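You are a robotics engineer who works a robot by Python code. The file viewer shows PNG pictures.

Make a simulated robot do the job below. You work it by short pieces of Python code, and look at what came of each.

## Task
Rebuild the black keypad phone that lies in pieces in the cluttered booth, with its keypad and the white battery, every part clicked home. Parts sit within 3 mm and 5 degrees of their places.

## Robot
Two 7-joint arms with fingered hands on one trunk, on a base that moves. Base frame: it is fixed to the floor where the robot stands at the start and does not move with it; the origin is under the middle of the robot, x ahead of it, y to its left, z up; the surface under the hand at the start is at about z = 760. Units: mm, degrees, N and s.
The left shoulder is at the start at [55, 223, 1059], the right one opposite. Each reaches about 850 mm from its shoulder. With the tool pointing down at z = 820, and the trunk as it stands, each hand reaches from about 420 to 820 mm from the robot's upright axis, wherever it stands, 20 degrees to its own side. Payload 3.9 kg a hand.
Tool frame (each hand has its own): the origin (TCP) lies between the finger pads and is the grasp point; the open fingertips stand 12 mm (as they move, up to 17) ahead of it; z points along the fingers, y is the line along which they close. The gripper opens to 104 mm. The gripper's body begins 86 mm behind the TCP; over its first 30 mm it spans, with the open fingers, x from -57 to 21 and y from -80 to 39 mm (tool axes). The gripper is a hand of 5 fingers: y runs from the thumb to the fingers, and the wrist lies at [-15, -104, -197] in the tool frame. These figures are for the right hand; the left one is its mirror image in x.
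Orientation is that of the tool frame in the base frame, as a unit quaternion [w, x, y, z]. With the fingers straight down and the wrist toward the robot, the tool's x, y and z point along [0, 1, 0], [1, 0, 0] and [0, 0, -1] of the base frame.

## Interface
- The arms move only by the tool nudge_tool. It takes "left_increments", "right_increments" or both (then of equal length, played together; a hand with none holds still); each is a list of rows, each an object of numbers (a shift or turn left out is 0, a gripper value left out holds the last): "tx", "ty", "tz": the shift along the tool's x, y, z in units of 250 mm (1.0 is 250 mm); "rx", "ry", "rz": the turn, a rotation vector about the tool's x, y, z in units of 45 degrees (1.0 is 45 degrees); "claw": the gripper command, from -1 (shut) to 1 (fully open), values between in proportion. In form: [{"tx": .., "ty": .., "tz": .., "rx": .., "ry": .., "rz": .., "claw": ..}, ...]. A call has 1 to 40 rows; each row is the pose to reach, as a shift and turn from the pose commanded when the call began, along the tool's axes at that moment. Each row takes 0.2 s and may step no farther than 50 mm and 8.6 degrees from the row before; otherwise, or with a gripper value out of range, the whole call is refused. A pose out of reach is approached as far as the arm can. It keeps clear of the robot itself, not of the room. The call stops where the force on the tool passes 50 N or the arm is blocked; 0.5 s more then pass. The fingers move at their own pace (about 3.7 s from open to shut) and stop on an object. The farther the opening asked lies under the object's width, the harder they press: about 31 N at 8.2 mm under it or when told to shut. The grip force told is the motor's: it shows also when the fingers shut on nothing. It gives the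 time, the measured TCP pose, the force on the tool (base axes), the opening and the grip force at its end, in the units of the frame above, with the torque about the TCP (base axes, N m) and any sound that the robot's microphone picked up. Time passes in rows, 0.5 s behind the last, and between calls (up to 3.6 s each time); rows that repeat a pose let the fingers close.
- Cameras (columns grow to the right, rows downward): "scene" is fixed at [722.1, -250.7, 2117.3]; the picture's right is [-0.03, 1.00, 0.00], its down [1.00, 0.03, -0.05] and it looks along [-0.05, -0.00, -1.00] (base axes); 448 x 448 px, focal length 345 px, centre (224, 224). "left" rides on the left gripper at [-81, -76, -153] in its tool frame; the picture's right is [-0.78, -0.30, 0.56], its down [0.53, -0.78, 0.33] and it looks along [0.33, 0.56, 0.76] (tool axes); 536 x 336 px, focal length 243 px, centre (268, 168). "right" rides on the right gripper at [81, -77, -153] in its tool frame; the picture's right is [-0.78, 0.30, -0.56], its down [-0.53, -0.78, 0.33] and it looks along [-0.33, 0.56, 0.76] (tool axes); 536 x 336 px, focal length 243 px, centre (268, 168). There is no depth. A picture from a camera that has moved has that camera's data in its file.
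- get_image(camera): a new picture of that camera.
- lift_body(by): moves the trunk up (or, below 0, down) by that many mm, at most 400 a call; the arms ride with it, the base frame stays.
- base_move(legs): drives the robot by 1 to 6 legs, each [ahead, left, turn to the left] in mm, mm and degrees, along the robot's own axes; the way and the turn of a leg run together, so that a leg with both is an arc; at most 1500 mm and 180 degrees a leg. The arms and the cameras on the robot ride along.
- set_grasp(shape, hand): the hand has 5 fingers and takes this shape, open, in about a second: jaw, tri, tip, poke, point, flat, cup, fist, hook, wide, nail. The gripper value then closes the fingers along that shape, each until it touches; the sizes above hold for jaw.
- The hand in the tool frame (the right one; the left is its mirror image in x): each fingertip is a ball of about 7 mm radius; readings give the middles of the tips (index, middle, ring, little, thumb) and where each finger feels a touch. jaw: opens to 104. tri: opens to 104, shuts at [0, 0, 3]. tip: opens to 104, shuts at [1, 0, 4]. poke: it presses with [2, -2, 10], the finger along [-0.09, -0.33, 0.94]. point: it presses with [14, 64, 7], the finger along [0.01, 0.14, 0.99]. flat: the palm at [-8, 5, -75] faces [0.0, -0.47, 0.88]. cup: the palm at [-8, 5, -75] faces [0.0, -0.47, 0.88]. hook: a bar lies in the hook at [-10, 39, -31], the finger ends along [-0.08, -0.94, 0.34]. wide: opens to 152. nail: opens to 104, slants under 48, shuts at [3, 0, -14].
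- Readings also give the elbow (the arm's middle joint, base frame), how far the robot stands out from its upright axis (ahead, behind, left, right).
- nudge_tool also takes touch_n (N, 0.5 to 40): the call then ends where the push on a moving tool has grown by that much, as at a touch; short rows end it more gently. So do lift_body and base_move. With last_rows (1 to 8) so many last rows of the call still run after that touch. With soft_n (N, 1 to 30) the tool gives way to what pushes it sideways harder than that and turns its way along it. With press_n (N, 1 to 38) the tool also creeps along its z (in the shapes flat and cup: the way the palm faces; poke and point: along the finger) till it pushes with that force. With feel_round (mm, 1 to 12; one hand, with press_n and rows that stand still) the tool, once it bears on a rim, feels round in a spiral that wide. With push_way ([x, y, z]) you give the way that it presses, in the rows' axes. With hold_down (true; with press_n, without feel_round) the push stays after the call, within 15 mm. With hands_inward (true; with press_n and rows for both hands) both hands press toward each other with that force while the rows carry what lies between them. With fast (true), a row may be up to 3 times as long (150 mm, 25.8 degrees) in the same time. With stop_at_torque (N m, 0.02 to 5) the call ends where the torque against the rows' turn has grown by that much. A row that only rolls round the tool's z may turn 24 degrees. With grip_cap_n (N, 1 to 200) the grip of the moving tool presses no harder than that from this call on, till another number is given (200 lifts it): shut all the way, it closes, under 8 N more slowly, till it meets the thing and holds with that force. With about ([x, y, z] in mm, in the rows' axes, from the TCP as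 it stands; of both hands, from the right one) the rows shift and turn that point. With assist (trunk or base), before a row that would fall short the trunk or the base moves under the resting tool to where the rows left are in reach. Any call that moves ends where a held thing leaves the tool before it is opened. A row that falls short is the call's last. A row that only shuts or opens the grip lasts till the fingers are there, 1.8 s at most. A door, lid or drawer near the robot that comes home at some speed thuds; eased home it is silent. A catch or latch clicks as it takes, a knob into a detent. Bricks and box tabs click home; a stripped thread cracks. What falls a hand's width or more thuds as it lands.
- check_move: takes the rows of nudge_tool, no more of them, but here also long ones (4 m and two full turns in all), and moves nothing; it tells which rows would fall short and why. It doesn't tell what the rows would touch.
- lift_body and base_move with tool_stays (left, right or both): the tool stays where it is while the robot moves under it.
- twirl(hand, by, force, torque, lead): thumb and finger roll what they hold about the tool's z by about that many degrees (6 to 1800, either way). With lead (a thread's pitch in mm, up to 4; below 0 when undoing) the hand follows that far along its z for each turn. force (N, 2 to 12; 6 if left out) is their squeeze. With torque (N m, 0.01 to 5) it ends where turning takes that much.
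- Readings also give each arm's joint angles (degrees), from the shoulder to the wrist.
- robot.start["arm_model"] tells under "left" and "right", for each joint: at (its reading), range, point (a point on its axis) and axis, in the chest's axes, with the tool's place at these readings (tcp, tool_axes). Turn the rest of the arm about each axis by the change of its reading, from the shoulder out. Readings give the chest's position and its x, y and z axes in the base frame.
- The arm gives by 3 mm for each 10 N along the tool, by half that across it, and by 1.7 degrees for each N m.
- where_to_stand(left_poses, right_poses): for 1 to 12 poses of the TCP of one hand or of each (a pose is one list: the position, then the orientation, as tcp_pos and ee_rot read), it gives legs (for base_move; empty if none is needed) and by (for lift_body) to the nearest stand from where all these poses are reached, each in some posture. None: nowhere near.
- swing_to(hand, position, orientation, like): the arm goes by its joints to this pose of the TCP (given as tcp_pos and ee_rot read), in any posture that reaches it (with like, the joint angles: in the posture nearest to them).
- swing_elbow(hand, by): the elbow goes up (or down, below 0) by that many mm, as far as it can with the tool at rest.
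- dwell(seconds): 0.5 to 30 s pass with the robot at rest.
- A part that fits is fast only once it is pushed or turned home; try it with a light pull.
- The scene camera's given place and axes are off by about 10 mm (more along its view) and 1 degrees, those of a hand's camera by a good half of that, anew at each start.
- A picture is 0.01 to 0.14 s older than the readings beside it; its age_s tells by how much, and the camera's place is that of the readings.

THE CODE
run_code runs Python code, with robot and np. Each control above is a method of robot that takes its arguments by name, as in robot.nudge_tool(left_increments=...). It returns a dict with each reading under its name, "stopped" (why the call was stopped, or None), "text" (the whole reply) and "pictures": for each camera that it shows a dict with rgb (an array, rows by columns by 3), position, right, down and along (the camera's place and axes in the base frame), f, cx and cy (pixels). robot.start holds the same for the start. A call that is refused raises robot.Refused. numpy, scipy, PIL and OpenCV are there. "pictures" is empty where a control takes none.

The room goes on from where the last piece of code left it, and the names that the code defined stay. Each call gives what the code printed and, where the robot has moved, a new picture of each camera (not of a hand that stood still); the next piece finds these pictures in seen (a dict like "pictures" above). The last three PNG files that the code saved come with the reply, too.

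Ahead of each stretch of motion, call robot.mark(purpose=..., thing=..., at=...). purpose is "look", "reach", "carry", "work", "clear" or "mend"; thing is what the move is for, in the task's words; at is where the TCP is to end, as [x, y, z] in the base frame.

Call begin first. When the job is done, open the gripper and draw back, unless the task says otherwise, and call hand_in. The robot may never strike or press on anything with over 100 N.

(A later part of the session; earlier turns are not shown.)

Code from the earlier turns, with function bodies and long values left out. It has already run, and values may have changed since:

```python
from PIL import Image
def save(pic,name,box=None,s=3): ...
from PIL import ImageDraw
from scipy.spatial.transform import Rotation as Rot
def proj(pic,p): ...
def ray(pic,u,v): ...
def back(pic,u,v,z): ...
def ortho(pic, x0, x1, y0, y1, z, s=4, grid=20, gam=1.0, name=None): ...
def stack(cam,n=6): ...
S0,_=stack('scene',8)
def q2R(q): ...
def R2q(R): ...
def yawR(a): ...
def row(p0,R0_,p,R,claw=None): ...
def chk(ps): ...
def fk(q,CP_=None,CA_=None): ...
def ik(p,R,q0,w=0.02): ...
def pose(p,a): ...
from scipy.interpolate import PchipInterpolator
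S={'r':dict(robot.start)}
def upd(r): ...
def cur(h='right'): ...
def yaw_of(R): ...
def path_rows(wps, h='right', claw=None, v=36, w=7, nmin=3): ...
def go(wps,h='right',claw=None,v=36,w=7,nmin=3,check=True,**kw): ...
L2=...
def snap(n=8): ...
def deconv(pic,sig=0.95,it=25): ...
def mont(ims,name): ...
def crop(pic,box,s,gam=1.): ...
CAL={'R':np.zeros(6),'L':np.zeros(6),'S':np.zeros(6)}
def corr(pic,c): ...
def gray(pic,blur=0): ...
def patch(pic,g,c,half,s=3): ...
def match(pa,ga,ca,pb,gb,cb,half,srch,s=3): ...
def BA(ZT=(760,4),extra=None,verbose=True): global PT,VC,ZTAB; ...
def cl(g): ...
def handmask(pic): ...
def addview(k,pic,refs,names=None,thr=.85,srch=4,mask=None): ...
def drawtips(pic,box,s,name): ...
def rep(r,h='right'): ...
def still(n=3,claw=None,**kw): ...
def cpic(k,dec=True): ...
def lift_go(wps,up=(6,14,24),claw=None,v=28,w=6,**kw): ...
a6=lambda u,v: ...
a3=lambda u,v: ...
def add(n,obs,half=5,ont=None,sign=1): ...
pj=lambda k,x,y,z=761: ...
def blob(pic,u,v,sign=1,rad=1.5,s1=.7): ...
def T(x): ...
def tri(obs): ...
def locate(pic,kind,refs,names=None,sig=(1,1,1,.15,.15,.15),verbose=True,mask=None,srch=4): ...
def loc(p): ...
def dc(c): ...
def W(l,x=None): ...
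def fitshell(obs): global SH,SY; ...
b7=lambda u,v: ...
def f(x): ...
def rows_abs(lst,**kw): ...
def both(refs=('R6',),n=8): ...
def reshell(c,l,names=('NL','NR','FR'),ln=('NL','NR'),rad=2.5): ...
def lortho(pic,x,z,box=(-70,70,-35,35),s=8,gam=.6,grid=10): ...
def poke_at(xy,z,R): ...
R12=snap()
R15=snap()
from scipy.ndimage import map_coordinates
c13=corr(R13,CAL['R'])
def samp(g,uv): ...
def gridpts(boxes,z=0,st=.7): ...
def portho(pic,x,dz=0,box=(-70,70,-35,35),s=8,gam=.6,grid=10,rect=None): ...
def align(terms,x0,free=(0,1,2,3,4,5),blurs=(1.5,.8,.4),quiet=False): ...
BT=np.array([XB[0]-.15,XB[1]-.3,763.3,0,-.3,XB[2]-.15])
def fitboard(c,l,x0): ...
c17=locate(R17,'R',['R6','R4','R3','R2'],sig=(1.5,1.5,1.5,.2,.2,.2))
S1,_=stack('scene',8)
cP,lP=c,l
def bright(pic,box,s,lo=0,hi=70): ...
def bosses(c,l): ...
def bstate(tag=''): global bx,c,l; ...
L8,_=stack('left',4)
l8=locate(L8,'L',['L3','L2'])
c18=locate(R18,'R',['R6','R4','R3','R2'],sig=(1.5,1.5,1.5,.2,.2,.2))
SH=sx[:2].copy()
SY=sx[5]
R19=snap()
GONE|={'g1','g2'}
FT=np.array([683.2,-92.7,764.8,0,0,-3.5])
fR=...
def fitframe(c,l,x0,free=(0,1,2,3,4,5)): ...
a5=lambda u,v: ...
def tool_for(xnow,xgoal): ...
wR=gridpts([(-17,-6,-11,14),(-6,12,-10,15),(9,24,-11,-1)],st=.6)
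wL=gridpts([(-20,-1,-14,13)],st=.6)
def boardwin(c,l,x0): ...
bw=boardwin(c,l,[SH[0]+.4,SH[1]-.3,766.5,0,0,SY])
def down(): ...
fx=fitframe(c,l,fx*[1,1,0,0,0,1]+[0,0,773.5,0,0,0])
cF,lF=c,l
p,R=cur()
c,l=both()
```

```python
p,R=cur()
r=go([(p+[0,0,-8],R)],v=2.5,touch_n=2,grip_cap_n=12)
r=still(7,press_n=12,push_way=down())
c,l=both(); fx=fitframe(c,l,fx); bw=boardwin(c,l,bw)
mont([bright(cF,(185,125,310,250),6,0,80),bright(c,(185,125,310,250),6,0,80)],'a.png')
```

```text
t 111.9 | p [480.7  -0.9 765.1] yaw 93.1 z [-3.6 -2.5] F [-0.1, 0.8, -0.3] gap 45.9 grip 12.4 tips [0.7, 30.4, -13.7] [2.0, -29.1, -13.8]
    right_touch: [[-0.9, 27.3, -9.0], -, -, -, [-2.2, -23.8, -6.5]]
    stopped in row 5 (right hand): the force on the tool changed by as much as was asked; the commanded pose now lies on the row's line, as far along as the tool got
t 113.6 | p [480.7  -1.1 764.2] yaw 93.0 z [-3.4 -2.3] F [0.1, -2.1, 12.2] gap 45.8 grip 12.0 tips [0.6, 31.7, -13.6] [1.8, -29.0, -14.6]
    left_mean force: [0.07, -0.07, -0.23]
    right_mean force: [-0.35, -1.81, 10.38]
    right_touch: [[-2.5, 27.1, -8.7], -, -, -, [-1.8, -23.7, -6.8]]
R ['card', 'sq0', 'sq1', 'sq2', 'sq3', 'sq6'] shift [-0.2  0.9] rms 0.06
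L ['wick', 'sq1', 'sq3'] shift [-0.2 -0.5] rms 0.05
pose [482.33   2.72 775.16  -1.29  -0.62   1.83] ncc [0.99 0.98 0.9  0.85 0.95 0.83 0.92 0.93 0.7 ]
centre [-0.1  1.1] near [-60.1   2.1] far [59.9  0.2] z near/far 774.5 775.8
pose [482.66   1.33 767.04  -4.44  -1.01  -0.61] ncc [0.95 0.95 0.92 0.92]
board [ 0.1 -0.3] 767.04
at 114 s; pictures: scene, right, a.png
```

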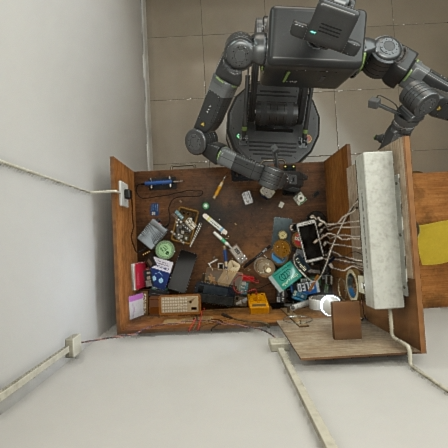

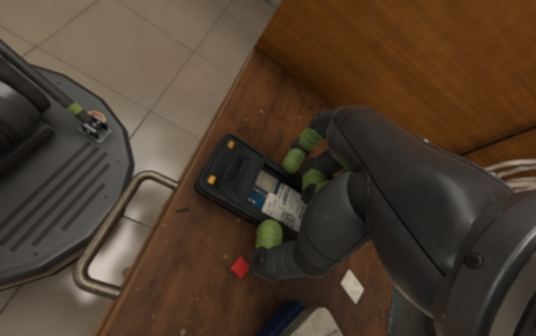

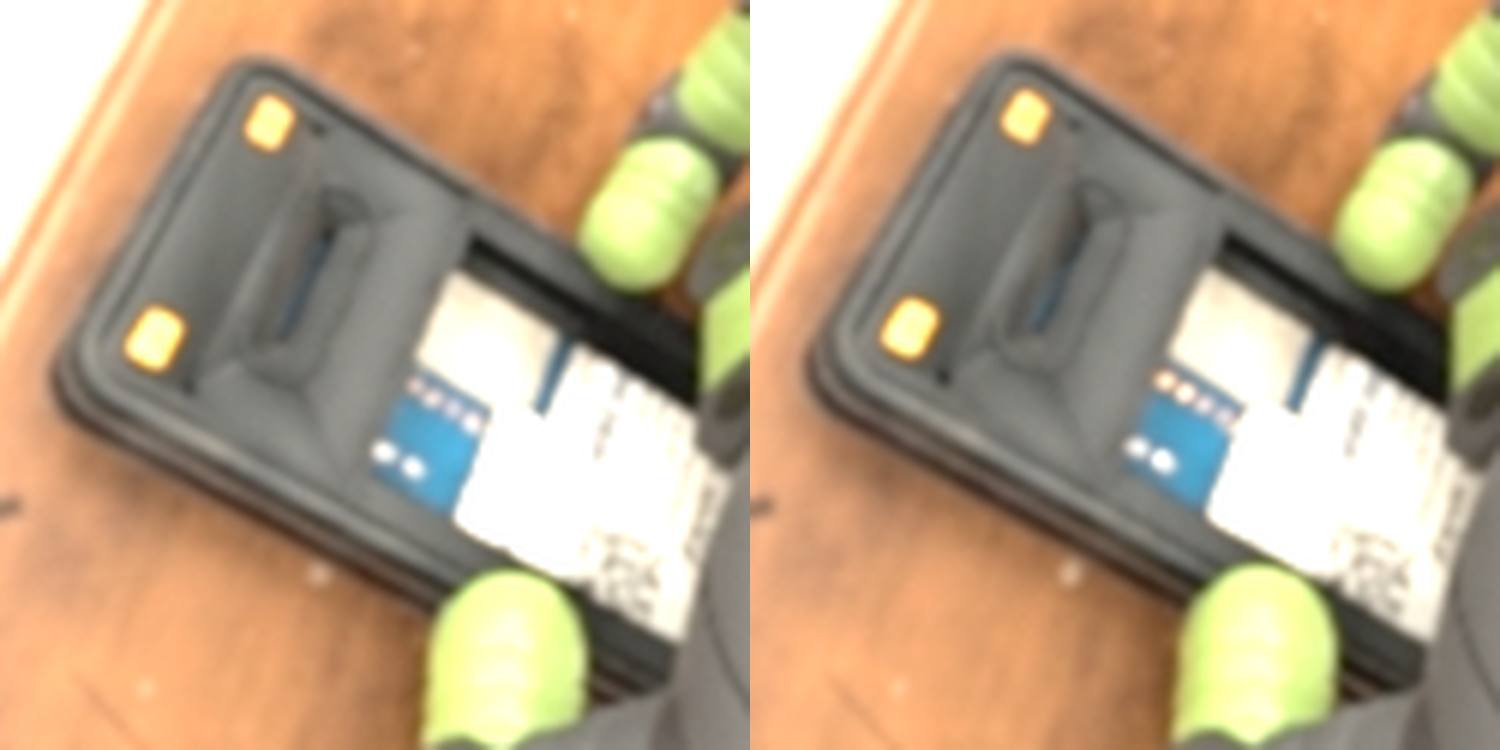

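```python
def profile(pic,x3,yside,xr=(-48,-12)):
    zs=np.arange(755,783,.1); xs=np.arange(xr[0],xr[1],.5)
    X,Z=np.meshgrid(xs,zs); P_=W(np.c_[X.ravel(),np.full(X.size,yside),Z.ravel()],x3)
    g=deconv(pic,it=40)['rgb'].astype(float); uv=proj(pic,P_)
    v=np.stack([map_coordinates(g[...,k],[uv[:,1]-.5,uv[:,0]-.5],order=3) for k in range(3)],1).reshape(len(zs),len(xs),3).mean(1)
    return zs,v
def plotprof(lst,name):
    ims=[]
    for zs,v in lst:
        a=np.clip(v[::-1]/80,0,1)**.8*255; im=Image.fromarray(np.repeat(a[:,None,:],80,1).astype(np.uint8)).resize((300,len(zs)*3),Image.NEAREST); d=ImageDraw.Draw(im)
        d.line([(50+v[::-1][i,2]*4,i*3) for i in range(len(zs))],fill=(0,255,255))
        for z in range(756,783,2): d.text((2,(zs[-1]-z)*30-5),'%d -'%z,fill=(255,255,0))
        ims.append(im)
    mont(ims,name)
c19=corr(R19,CAL['R']); f19=align([(c17,FT,c19,fR,0,.2)],FT,free=(0,1,5))
plotprof([profile(c,fx[[0,1,5]],-24.3),profile(c19,f19[[0,1,5]],-24.3),profile(cP,np.array([482.4,-.85,3.8]),-24.3),profile(c18,np.array([482.5,1.58,2.76]),-24.3,(30,52)),profile(corr(R12,CAL['R']),FT[[0,1,5]],-24.3)],'a.png')
```

```text
pose [683.05 -90.28 764.8    0.     0.    -3.88] ncc [0.99 0.98 0.92 0.95 0.96 0.77]
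at 114 s; pictures: a.png
```

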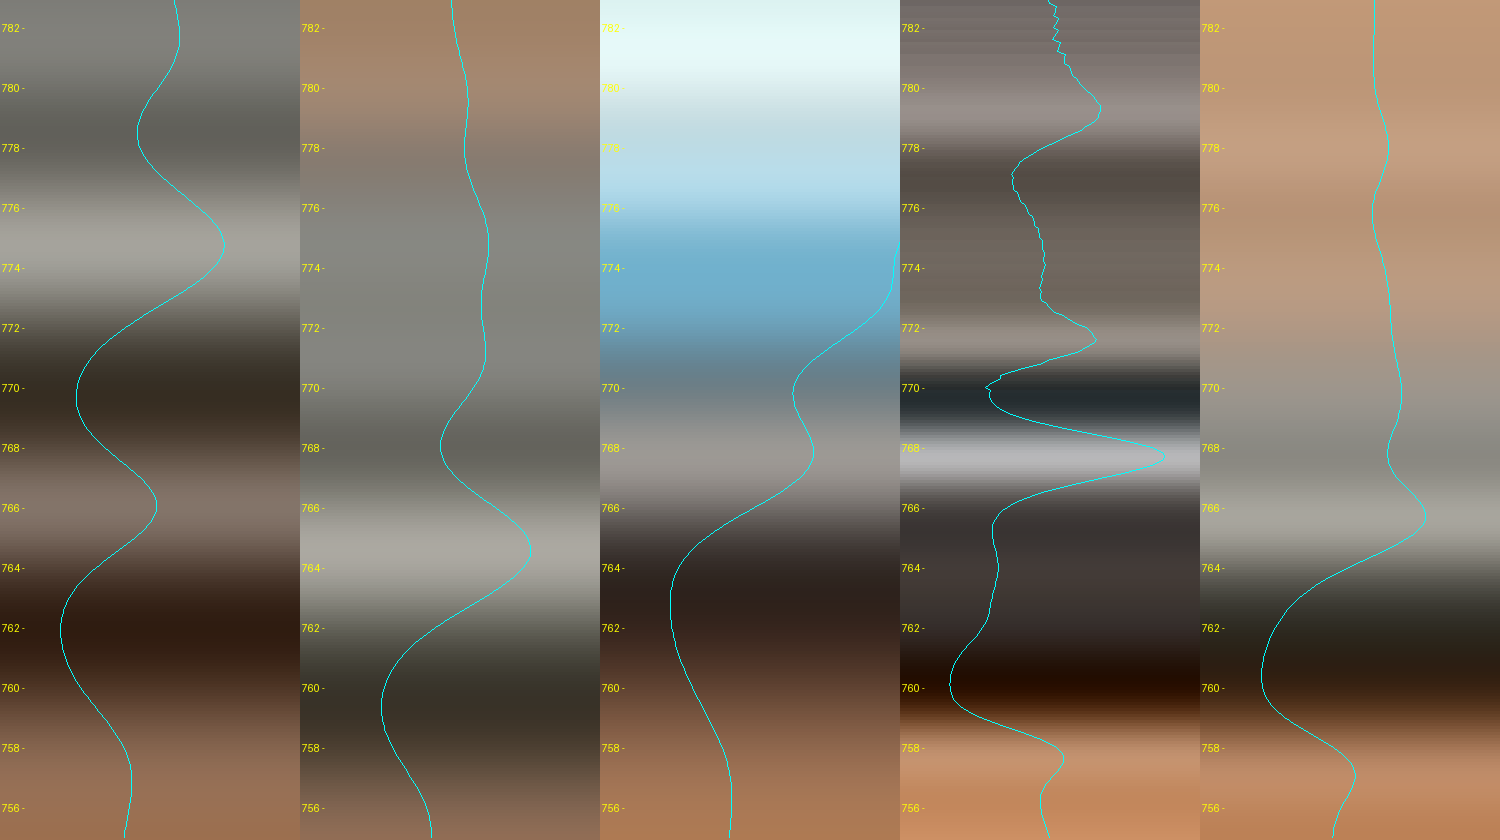

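```python
r=still(10,press_n=24,push_way=down(),grip_cap_n=20)
c,l=both(); fx=fitframe(c,l,fx); bw=boardwin(c,l,bw)
mont([bright(cF,(185,125,310,250),6,0,80),bright(c,(185,125,310,250),6,0,80)],'a.png')
```

```text
t 115.8 | p [481.8  -0.4 764.5] yaw 92.9 z [-3.  -2.3] F [1.4, -4.1, 24.1] gap 45.4 grip 20.0 tips [1.2, 31.1, -13.8] [3.1, -29.6, -15.2]
    left_mean force: [0.03, -0.1, 0.19]
    right_mean force: [0.71, -2.94, 22.09]
    right_touch: [[-0.5, 28.0, -8.7], -, -, -, [-0.3, -23.9, -7.8]]
R ['card', 'sq0', 'sq1', 'sq2', 'sq3', 'sq6'] shift [-0.5  0.7] rms 0.07
L ['wick', 'sq1', 'sq3'] shift [-1.4 -0.2] rms 0.06
pose [482.37   2.88 775.48  -1.07  -1.11   1.97] ncc [0.99 0.99 0.92 0.87 0.97 0.87 0.92 0.93 0.72]
centre [-0.1  1.3] near [-60.    2.1] far [59.9  0.5] z near/far 774.3 776.6
pose [482.73   1.41 766.86  -3.72  -0.97  -0.61] ncc [0.95 0.94 0.92 0.91]
board [ 0.2 -0.2] 766.86
at 116 s; pictures: scene, a.png
```

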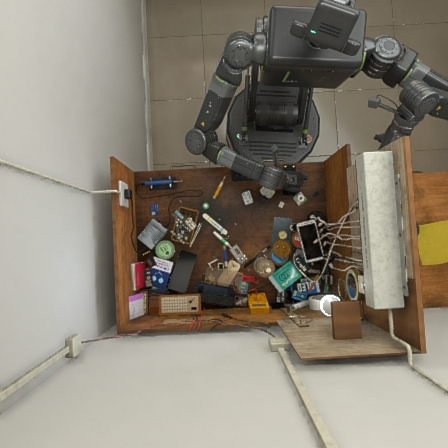

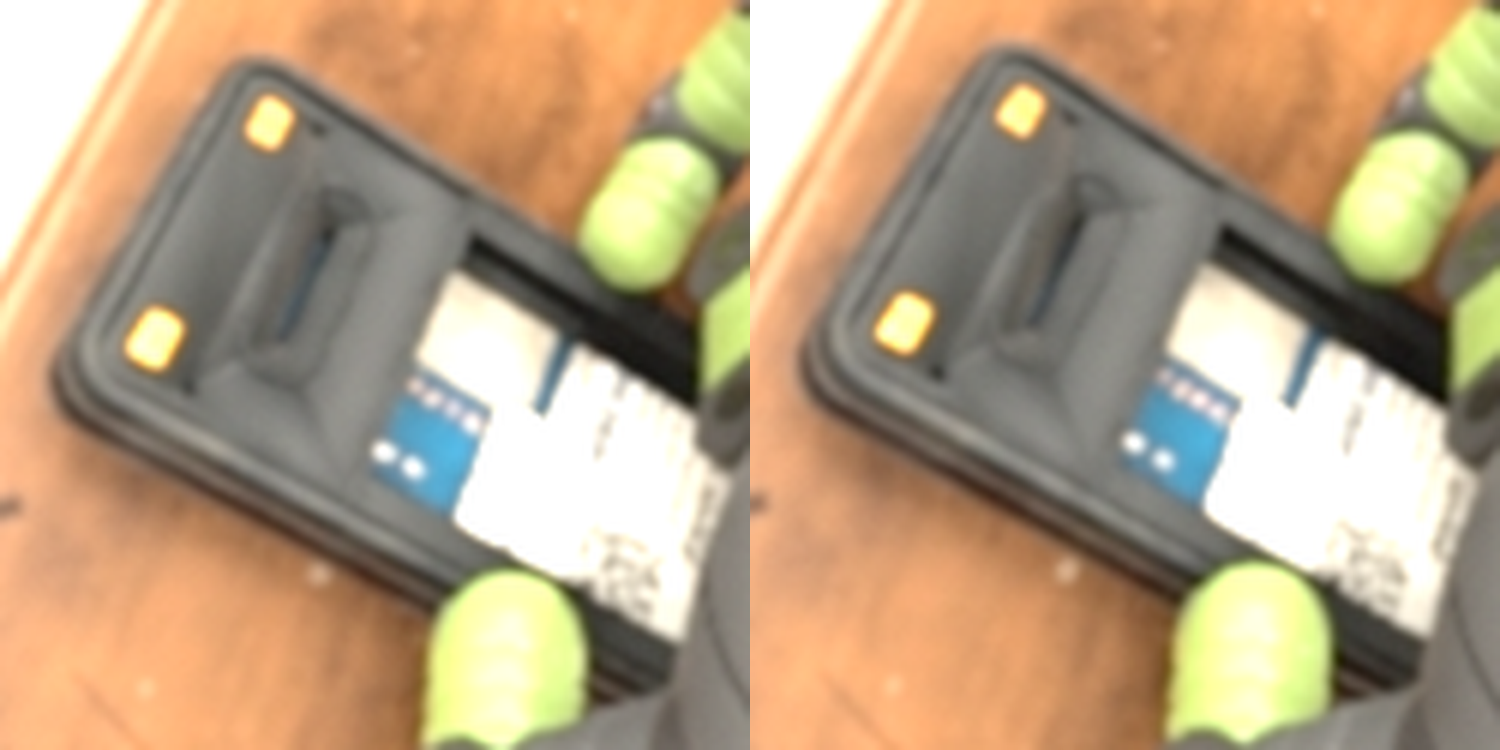

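```python
robot.mark(purpose='clear',thing='phone mid frame',at=[481,0,766])
p,R=cur()
r=rows_abs([(p+[0,0,z],None,None) for z in(1.5,3,4.5,6,7.5,8.5)],grip_cap_n=6)
r=still(1,claw=cl(56))
def arc_rows(keys,claw=None,v=30,w=7.2):
    # keys: (position, yaw in degrees, unwrapped); total turn below 180
    p0,R0_=cur(); y0=yaw_of(R0_); y0+=360*round((keys[0][1]-y0)/360)
    ps=np.array([p0]+[np.array(k[0],float) for k in keys]); ys=np.array([y0]+[k[1] for k in keys])
    cc=np.r_[0,np.cumsum(np.maximum(np.maximum(np.linalg.norm(np.diff(ps,axis=0),axis=1)/v,np.abs(np.diff(ys))/w),1e-3))]
    fp=PchipInterpolator(cc,ps); fy=PchipInterpolator(cc,ys); tilt=Rot.from_matrix(R0_@yawR(y0).T).as_rotvec()
    n=max(4,int(cc[-1])+2)
    while True:
        vel=np.minimum(1,np.minimum(np.arange(1,n+1),np.arange(n,0,-1))/3.5); s=np.r_[0,np.cumsum(vel)]/vel.sum()*cc[-1]
        pp=fp(s); yy=fy(s)
        if np.linalg.norm(np.diff(pp,axis=0),axis=1).max()<46 and np.abs(np.diff(yy)).max()<8.3: break
        n+=1
    return [row(p0,R0_,pp[i],Rot.from_rotvec(tilt*(1-s[i]/cc[-1])).as_matrix()@yawR(yy[i]),claw) for i in range(1,n+1)]
p,R=cur()
rows=arc_rows([(p+[0,0,20],93),((490,-25,808),110),((548,-140,810),180),((558.5,-159,775),201)])
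print(len(rows),robot.check_move(right_increments=rows)['text'])
ex=[row(p,R,a,yawR(y)) for a,y in [((558.5,-159,757),201),((558.5,-159,810),201),((555,-155,810),235),((548,-140,810),270),((530,-100,810),305),((500,-30,810),340),((485,3,790),362),((485,3,770),362)]]
print(robot.check_move(right_increments=rows+ex)['text'])
mont([ortho(cpic('R4'),490,620,-220,-90,764.9,7,grid=10,gam=.7),ortho(cpic('R1'),490,620,-220,-90,764.9,7,grid=10,gam=.7)],'a.png')
```

```text
t 117.3 | p [480.2   0.6 764. ] yaw 92.9 z [-3.6 -2.6] F [-0.5, 1.2, 6.6] gap 45.2 grip 5.4 tips [1.1, 31.0, -14.3] [1.8, -29.7, -15.6]
    right_touch: [[-0.5, 27.1, -10.9], -, -, -, [-0.1, -24.6, -8.0]]
t 119.1 | p [480.    0.1 764.2] yaw 93.2 z [-3.7 -2.6] F [0.4, 1.2, 0.1] gap 55.9 grip 0.1 tips [-0.1, 34.5, -7.4] [-0.5, -36.3, -7.3]
    left_mean force: [-0.1, -0.13, -0.11]
    right_mean force: [-0.16, 0.24, 0.46]
20 every row is in reach
right fingertips at the last pose, as now bent (base frame): [[526.0, -172.0, 780.0], [559.0, -150.0, 822.0], [555.0, -134.0, 832.0], [553.0, -122.0, 837.0], [592.0, -147.0, 780.0]]
right hand would fall short: row 25, 26, 27, 28 (row 25: joint 3, 7 at its end (1 is at the shoulder); short by 16.0 mm and 114.0 degrees; another posture of the arm reaches the last pose; with assist the robot looks for a place from which the rows are in reach)
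right fingertips at the last pose, as now bent (base frame): [[520.0, 4.0, 775.0], [481.0, -7.0, 817.0], [480.0, -23.0, 827.0], [478.0, -35.0, 832.0], [449.0, 1.0, 775.0]]
at 119 s; pictures: scene, right, a.png
```

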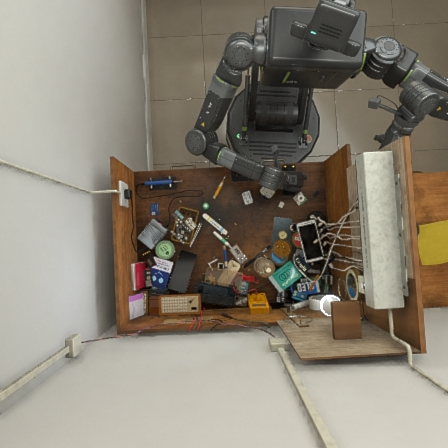

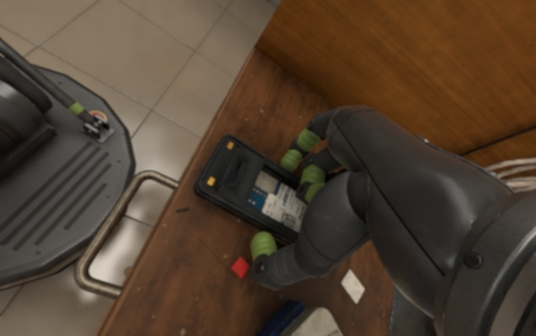

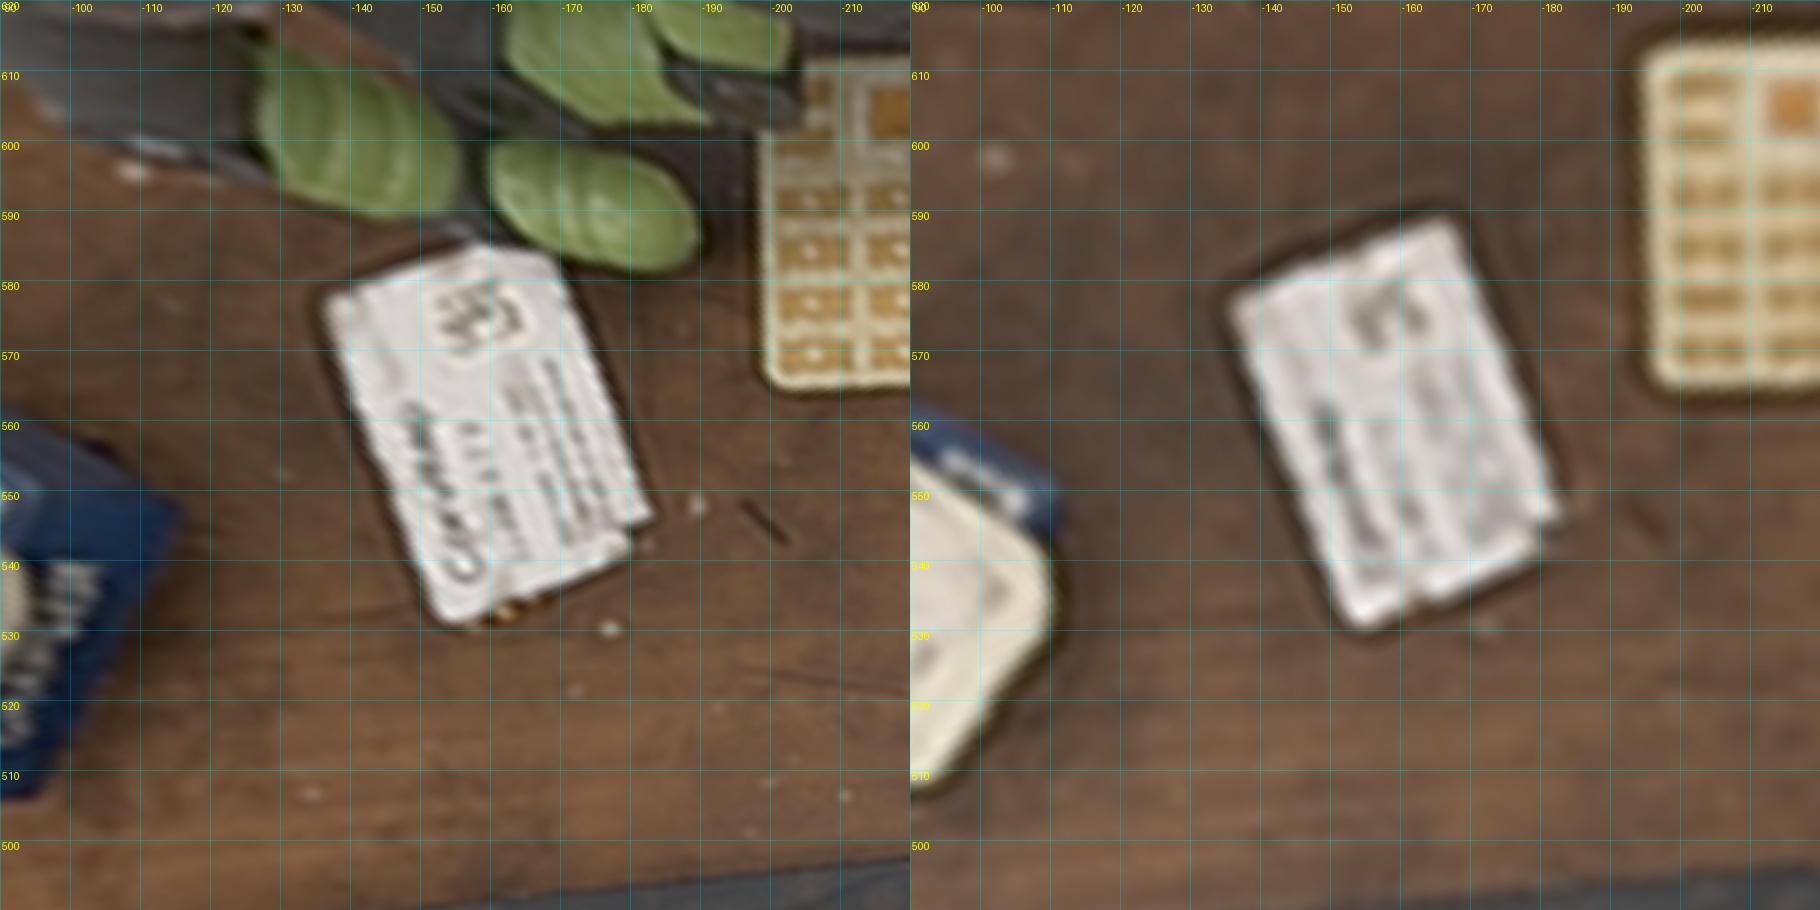

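```python
def unwrap_rows(rows):
    prev=np.zeros(3)
    for a in rows:
        v=np.array([a['rx'],a['ry'],a['rz']]); n=np.linalg.norm(v)
        if n>1e-6:
            v=min([v,v-8*v/n,v+8*v/n],key=lambda q:np.linalg.norm(q-prev))
        a['rx'],a['ry'],a['rz']=map(float,v); prev=v
    return rows
p,R=cur()
BC=np.array([559.9,-159.9])
rows=arc_rows([(p+[0,0,20],93),((490,-25,810),110),((548,-142,812),180),((BC[0]-.8,BC[1]-.3,774),200)],claw=cl(55))
ex=[row(p,R,a,yawR(y)) for a,y in [((559,-160,757),200),((559,-160,810),201),((555,-155,810),235),((548,-140,810),270),((530,-100,810),305),((500,-30,810),340),((485,3,790),362),((485,3,770),362)]]
t=robot.check_move(right_increments=unwrap_rows([dict(a) for a in rows]+ex))['text']; print(t)
if t.startswith('every'):
    robot.mark(purpose='reach',thing='white battery',at=[559,-160,757])
    r=upd(robot.nudge_tool(right_increments=rows)); rep(r); print(r['right_joint angles'],r['right_elbow'])
    R20=snap(); drawtips(R20,(130,60,400,320),4.5,'a.png')
    L9,_=stack('left',4); l9=locate(L9,'L',['L3','L2'])
    mont([ortho(corr(deconv(R20),CAL['R']),490,620,-220,-90,764.9,7,grid=10,gam=.7),lortho(l9,None,775,s=6.5,gam=.5)],'b.png')
```

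```text
every row is in reach
right fingertips at the last pose, as now bent (base frame): [[520.0, 4.0, 775.0], [481.0, -7.0, 817.0], [480.0, -23.0, 827.0], [478.0, -35.0, 832.0], [449.0, 1.0, 775.0]]
t 123.6 | p [ 559.4 -161.1  771.1] yaw -159.8 z [ 0.3 -0.1] F [-0.6, -0.9, -0.1] gap 55.0 grip 0.0 tips [0.4, 35.2, -8.8] [-0.8, -35.4, -8.5]
[98.0, 21.0, -105.6, 71.5, -67.6, 106.7, 30.2] [449.2, -320.7, 1048.7]
L ['card', 'chip', 'speck', 'wick', 'sq1', 'sq3'] shift [-1.2  0. ] rms 0.09
at 124 s; pictures: scene, right, a.png, b.png
```

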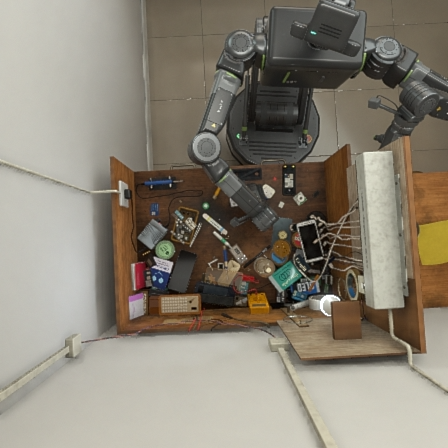

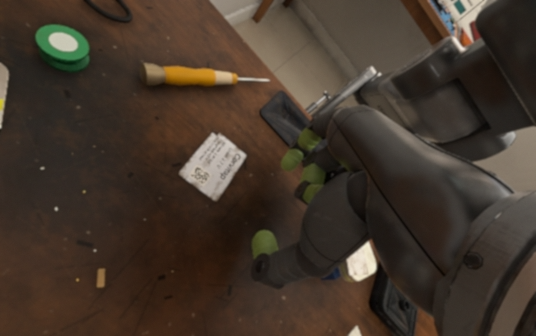

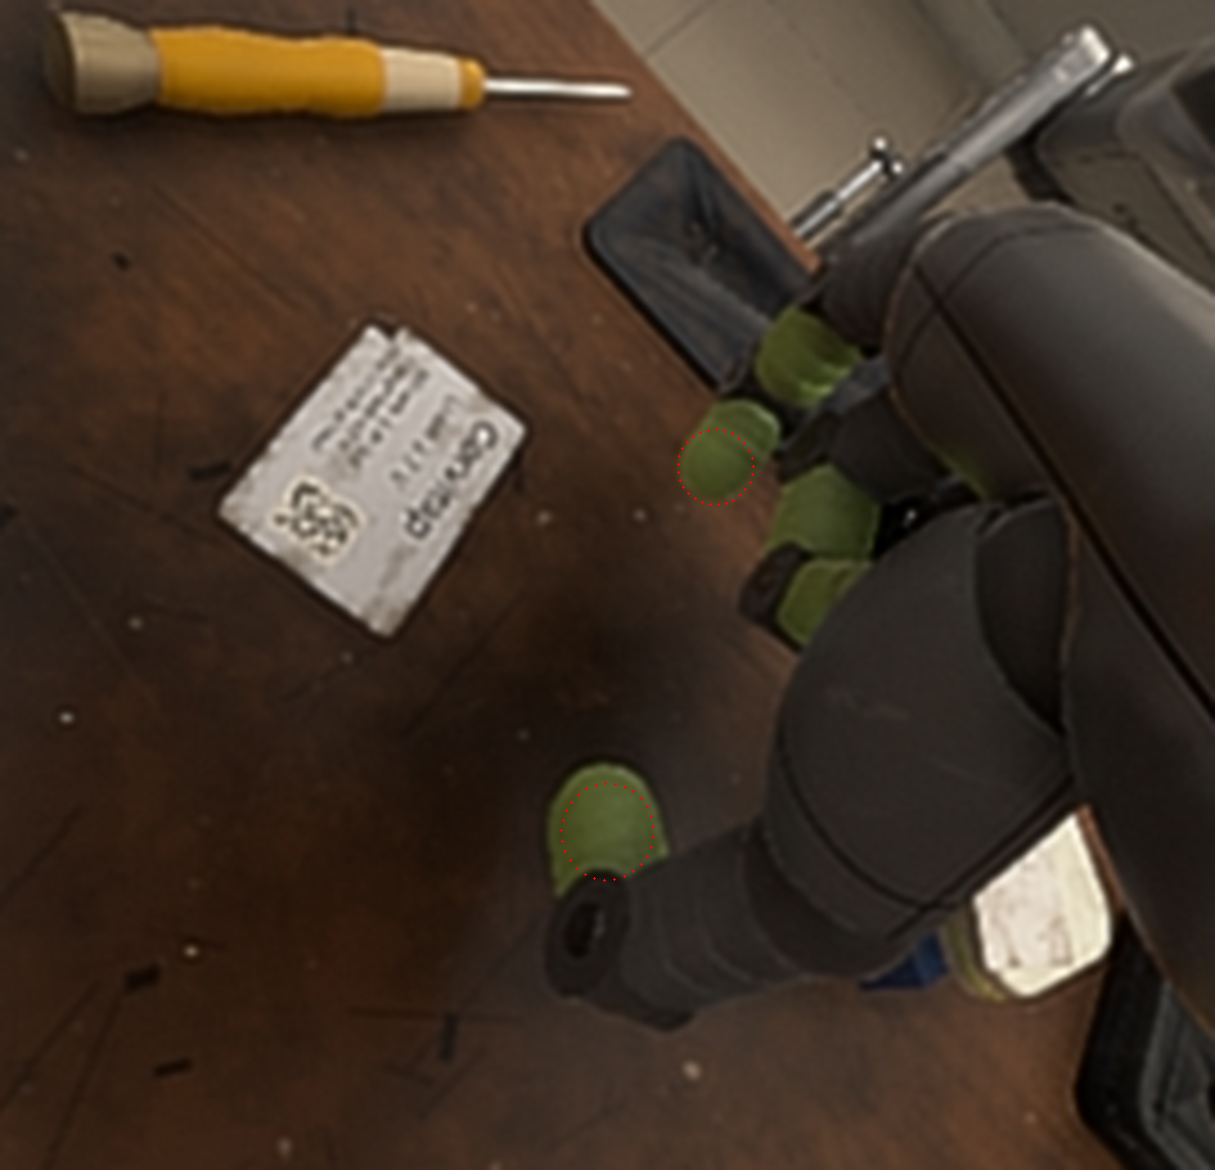

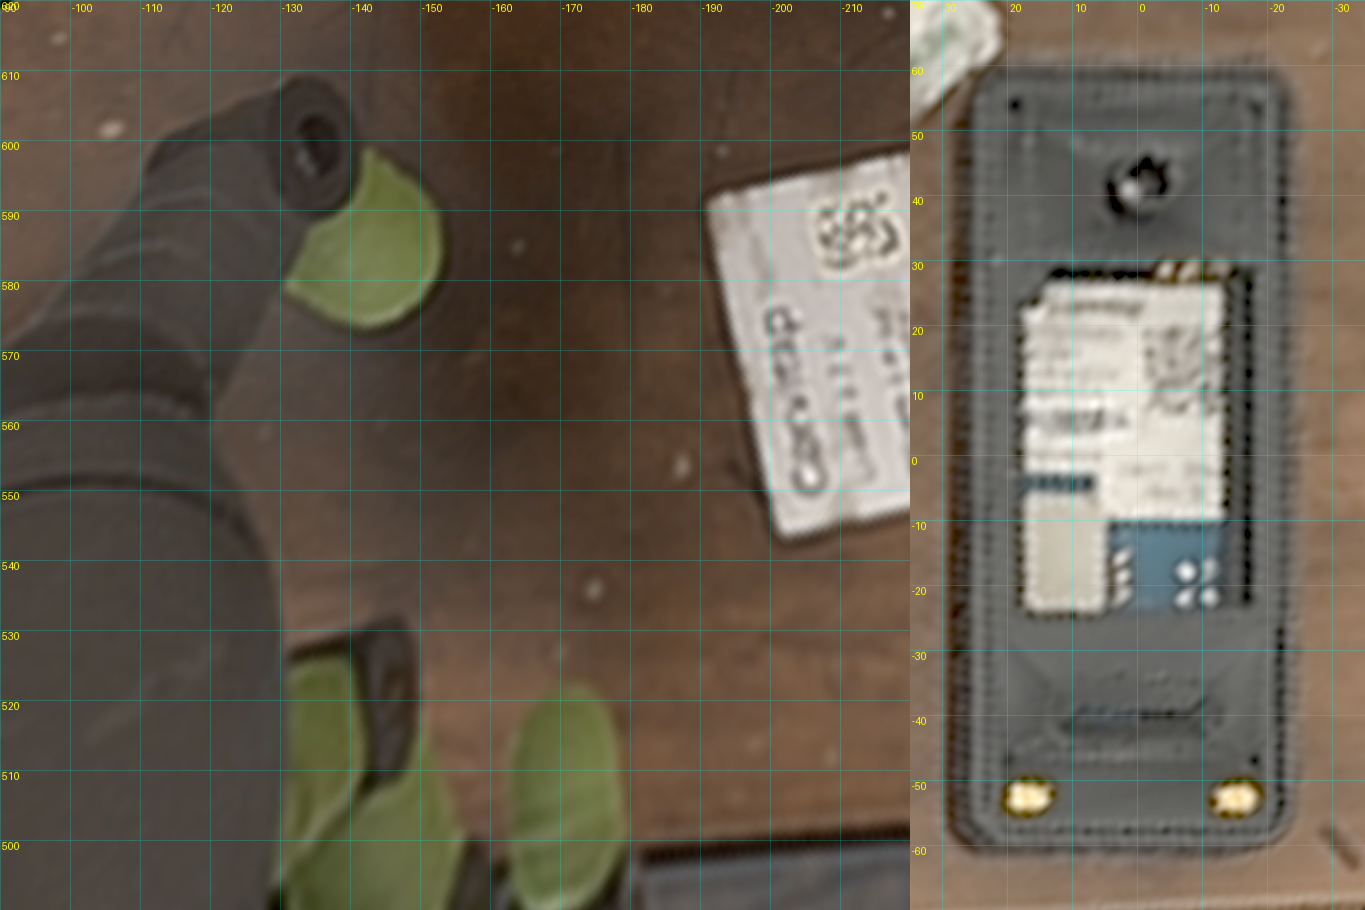

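```python
print(r['text'])
mont([ortho(k,430,630,-270,-30,764.9,2.6,grid=20,gam=.7) for k in (corr(R15,CAL['R']),c19,corr(R20,CAL['R']))],'a.png')
mont([crop(k,(400,0,536,200),4.2,.7) for k in (L2,L8,L9)],'b.png')
S2,_=stack('scene',6)
mont([crop(k,(170,150,330,290),3.7,.8) for k in (S0,S1,S2)],'c.png')
```

```text
clock: 123.6
left_tcp_pos: [449.0, 204.4, 1059.5]
left_ee_rot: [0.001, 0.754, 0.657, 0.003]
left_ft_force: [0.4, 0.4, 0.0]
left_moment: [0.01, 0.0, 0.04]
left_finger_gap: 103.7
left_grip_force: 0.1
left_shape: jaw
left_fingertips: [[-5.8, 58.1, 2.9], [11.6, 59.0, 4.1], [28.0, 60.2, 0.2], [42.4, 57.4, -18.7], [0.3, -58.7, 2.1]]
left_joint angles: [109.3, 58.2, -52.0, 132.9, 91.4, -105.8, 64.1]
left_elbow: [315.5, 494.5, 1105.1]
right_tcp_pos: [559.4, -161.1, 771.1]
right_ee_rot: [-0.001, 0.82, -0.572, 0.003]
right_ft_force: [-0.6, -0.9, -0.1]
right_moment: [-0.01, 0.03, 0.03]
right_finger_gap: 55.0
right_grip_force: 0.0
right_shape: nail
right_fingertips: [[0.4, 35.2, -8.8], [-8.9, -5.0, -47.1], [-24.7, -6.6, -56.5], [-36.3, -7.9, -61.8], [-0.8, -35.4, -8.5]]
right_joint angles: [98.0, 21.0, -105.6, 71.5, -67.6, 106.7, 30.2]
right_elbow: [449.2, -320.7, 1048.7]
right joints allow a turn about the tool's z of: [140.0, -200.0]
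trunk travel left (down, up): [-183.0, 209.0]
robot x, y, heading: [83.8, -0.2, 0.3]
stands out: [634.0, 421.0, 567.0, 398.0]
chest position: [97.0, 0.6, 1065.6]
chest axes: [[0.9877, -0.0001, -0.1565], [0.0, 1.0, -0.0008], [0.1565, 0.0008, 0.9877]]
at 124 s; pictures: a.png, b.png, c.png
```

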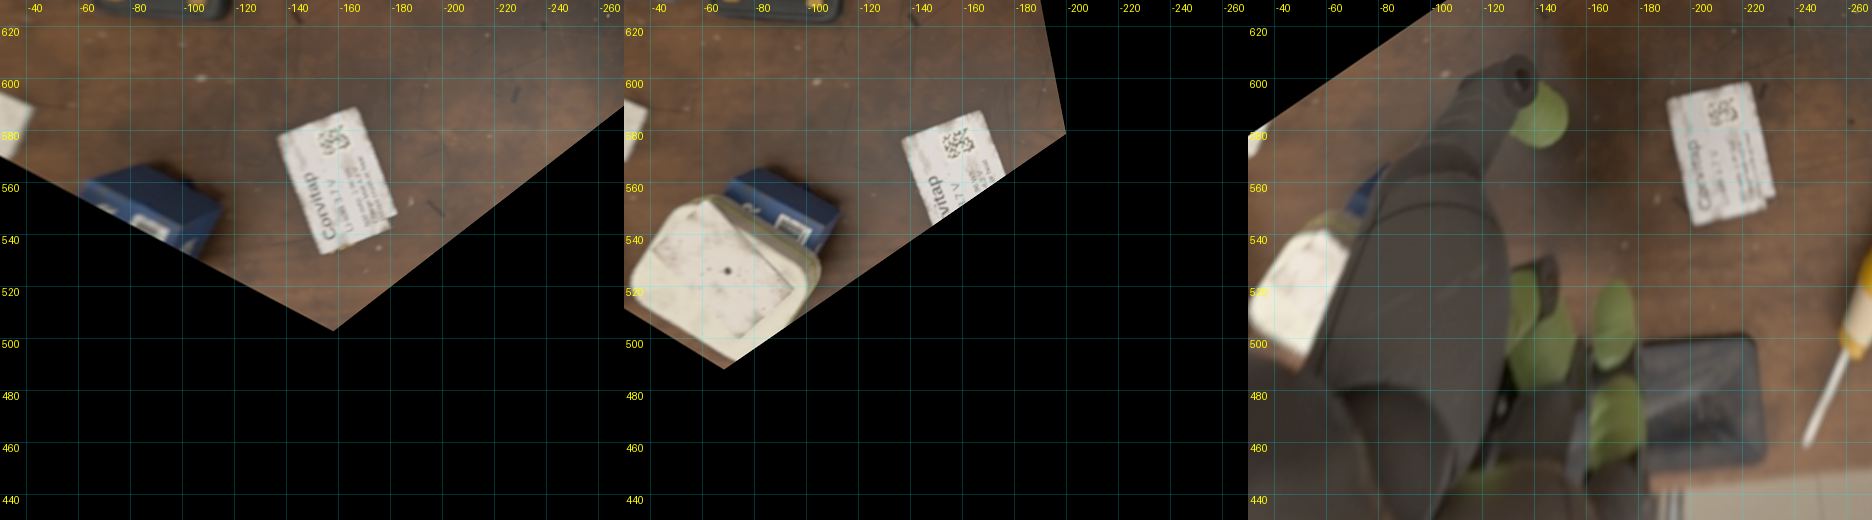

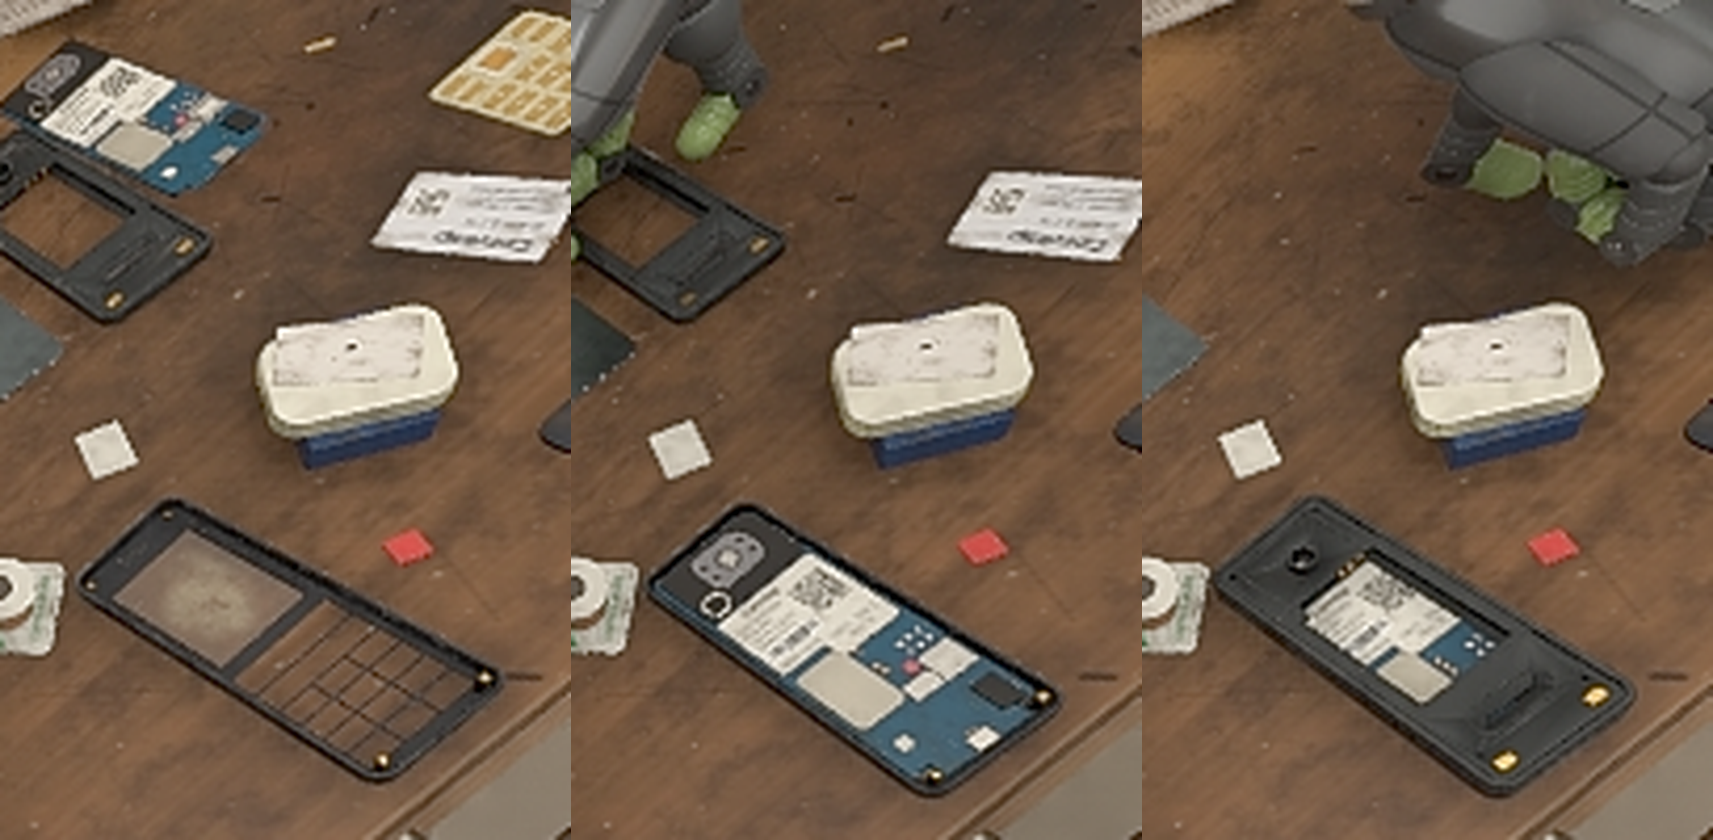

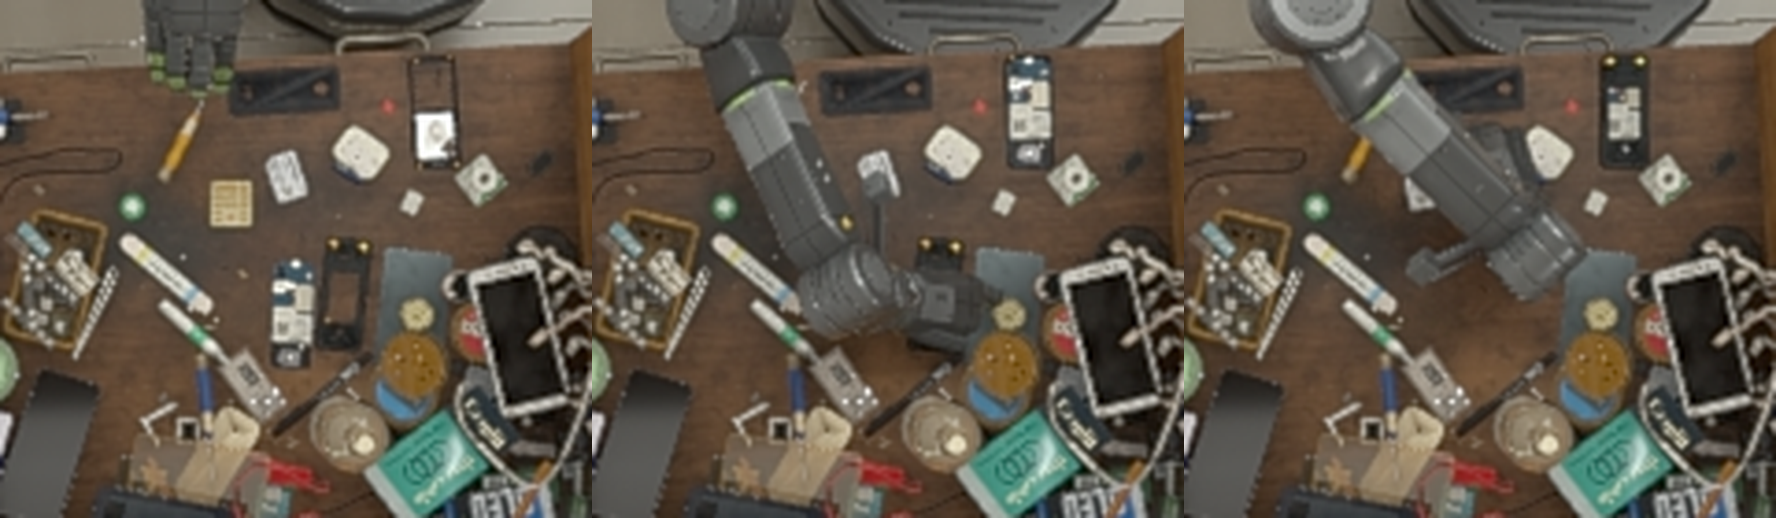

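```python
GONE|={'batt'}
c20=corr(R20,CAL['R'])
AT=np.array([571.0,-212.3,764.8,0,0,192.0])
mont([portho(dc(c20),AT,box=(-35,35,-28,28),s=12,gam=.8)],'a.png')
mont([bright(R20,(360,260,430,336),10,0,70)],'b.png')
p,R=cur()
rows=arc_rows([((564,-180,780),232),((571,-212.3,770),282)],claw=cl(40))
ex=[row(p,R,a,yawR(y)) for a,y in [((571,-212,754),282),((571,-212,790),282),((565,-195,815),250),((555,-165,818),210),((535,-110,818),165),((505,-40,815),120),((485,3,790),92),((485,3,770),92)]]
print(robot.check_move(right_increments=unwrap_rows([dict(a) for a in rows]+ex))['text'])
CP=np.array(S['r']['chest position']); q=np.array(S['r']['right_joint angles'])
for a,y in [((564,-180,780),232),((571,-212,754),282),((571,-212,790),282),((565,-195,815),250),((555,-165,818),210)]:
    q,e=ik(np.array(a,float),yawR(y),q); print(q,round(e,1),fk(q)[2][3])
```

```text
every row is in reach
right fingertips at the last pose, as now bent (base frame): [[484.0, 39.0, 780.0], [495.0, 0.0, 817.0], [511.0, -3.0, 826.0], [522.0, -3.0, 832.0], [487.0, -31.0, 779.0]]
[ 101.9   21.  -110.1   80.4  -80.   108.6    5.9] 0.0 [ 446.8 -321.7 1069.9]
[ 107.1   27.8 -121.1  101.7 -105.8   94.6  -26.8] 0.0 [ 430.5 -359.6 1093. ]
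[ 111.1   29.  -119.3  103.6 -102.8   97.4  -28.4] 0.0 [ 424.6 -365.6 1113.2]
[ 110.    23.5 -114.7   90.2  -83.8  106.8   -7.3] 0.0 [ 437.7 -336.1 1111.7]
[ 106.9   20.5 -111.8   76.3  -63.7  107.9   22.8] 0.0 [ 445.6 -319.2 1096.7]
at 124 s; pictures: scene, a.png, b.png
```

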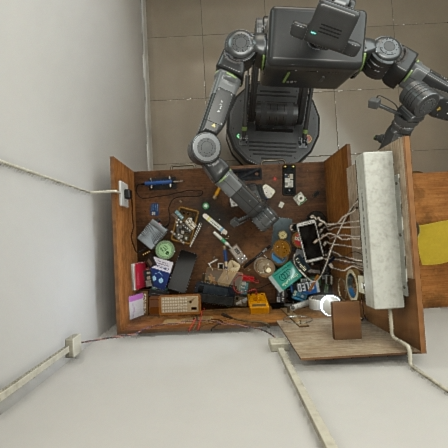

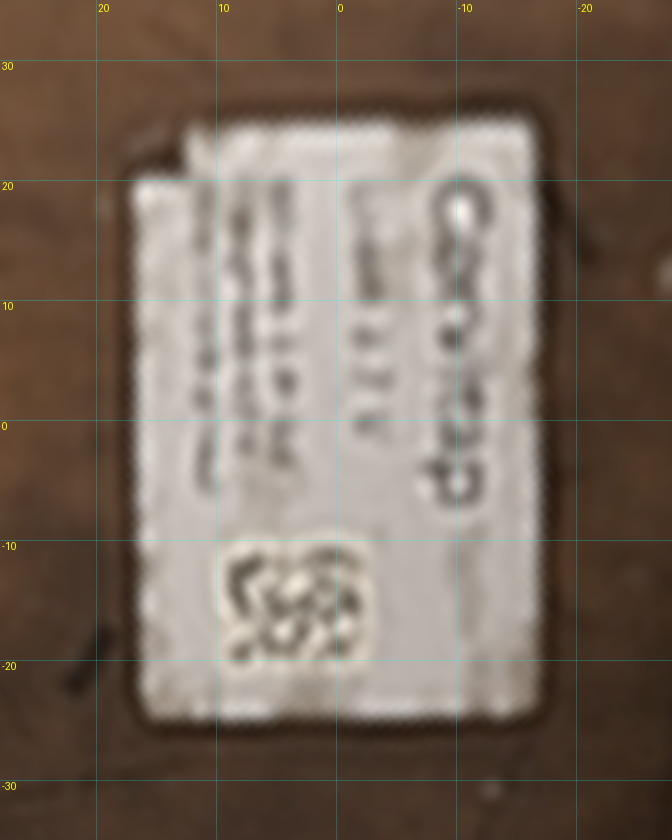

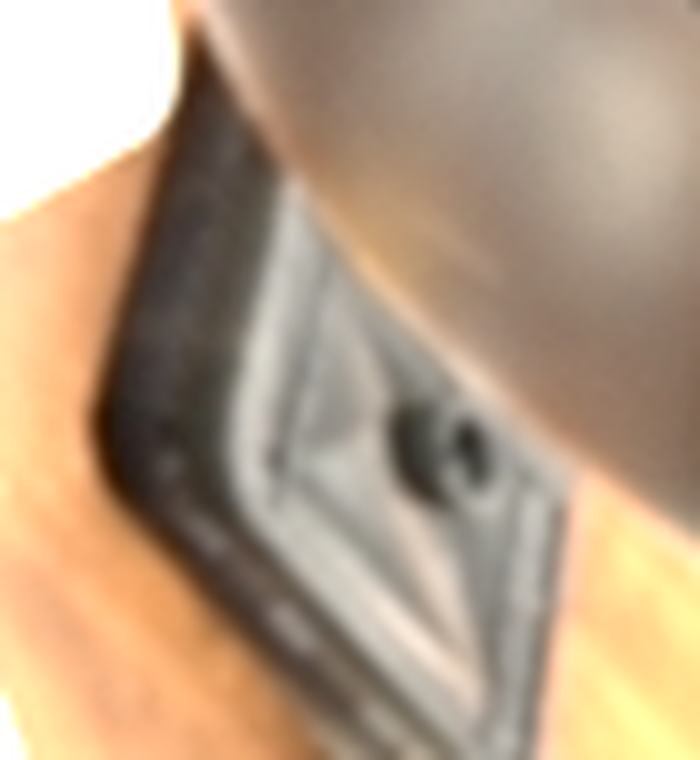

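```python
robot.mark(purpose='reach',thing='white battery',at=[570,-211.5,754])
AT[5]=192.4
rows=arc_rows([((564,-180,781),232),((570.5,-212,771),282.4)],claw=cl(40))
r=upd(robot.nudge_tool(right_increments=rows)); rep(r)
R21=snap(); drawtips(R21,(130,60,400,320),4.5,'a.png'); c21=corr(R21,CAL['R'])
mont([portho(dc(c21),AT,box=(-35,35,-28,28),s=12,gam=.8)],'b.png')
```

```text
t 126.4 | p [ 569.9 -212.2  769.7] yaw -78.1 z [-0.3 -0. ] F [-0.7, 0.3, -0.2] gap 41.5 grip 0.1 tips [2.8, 26.9, -14.3] [0.4, -28.4, -15.4]
at 126 s; pictures: scene, right, a.png, b.png
```

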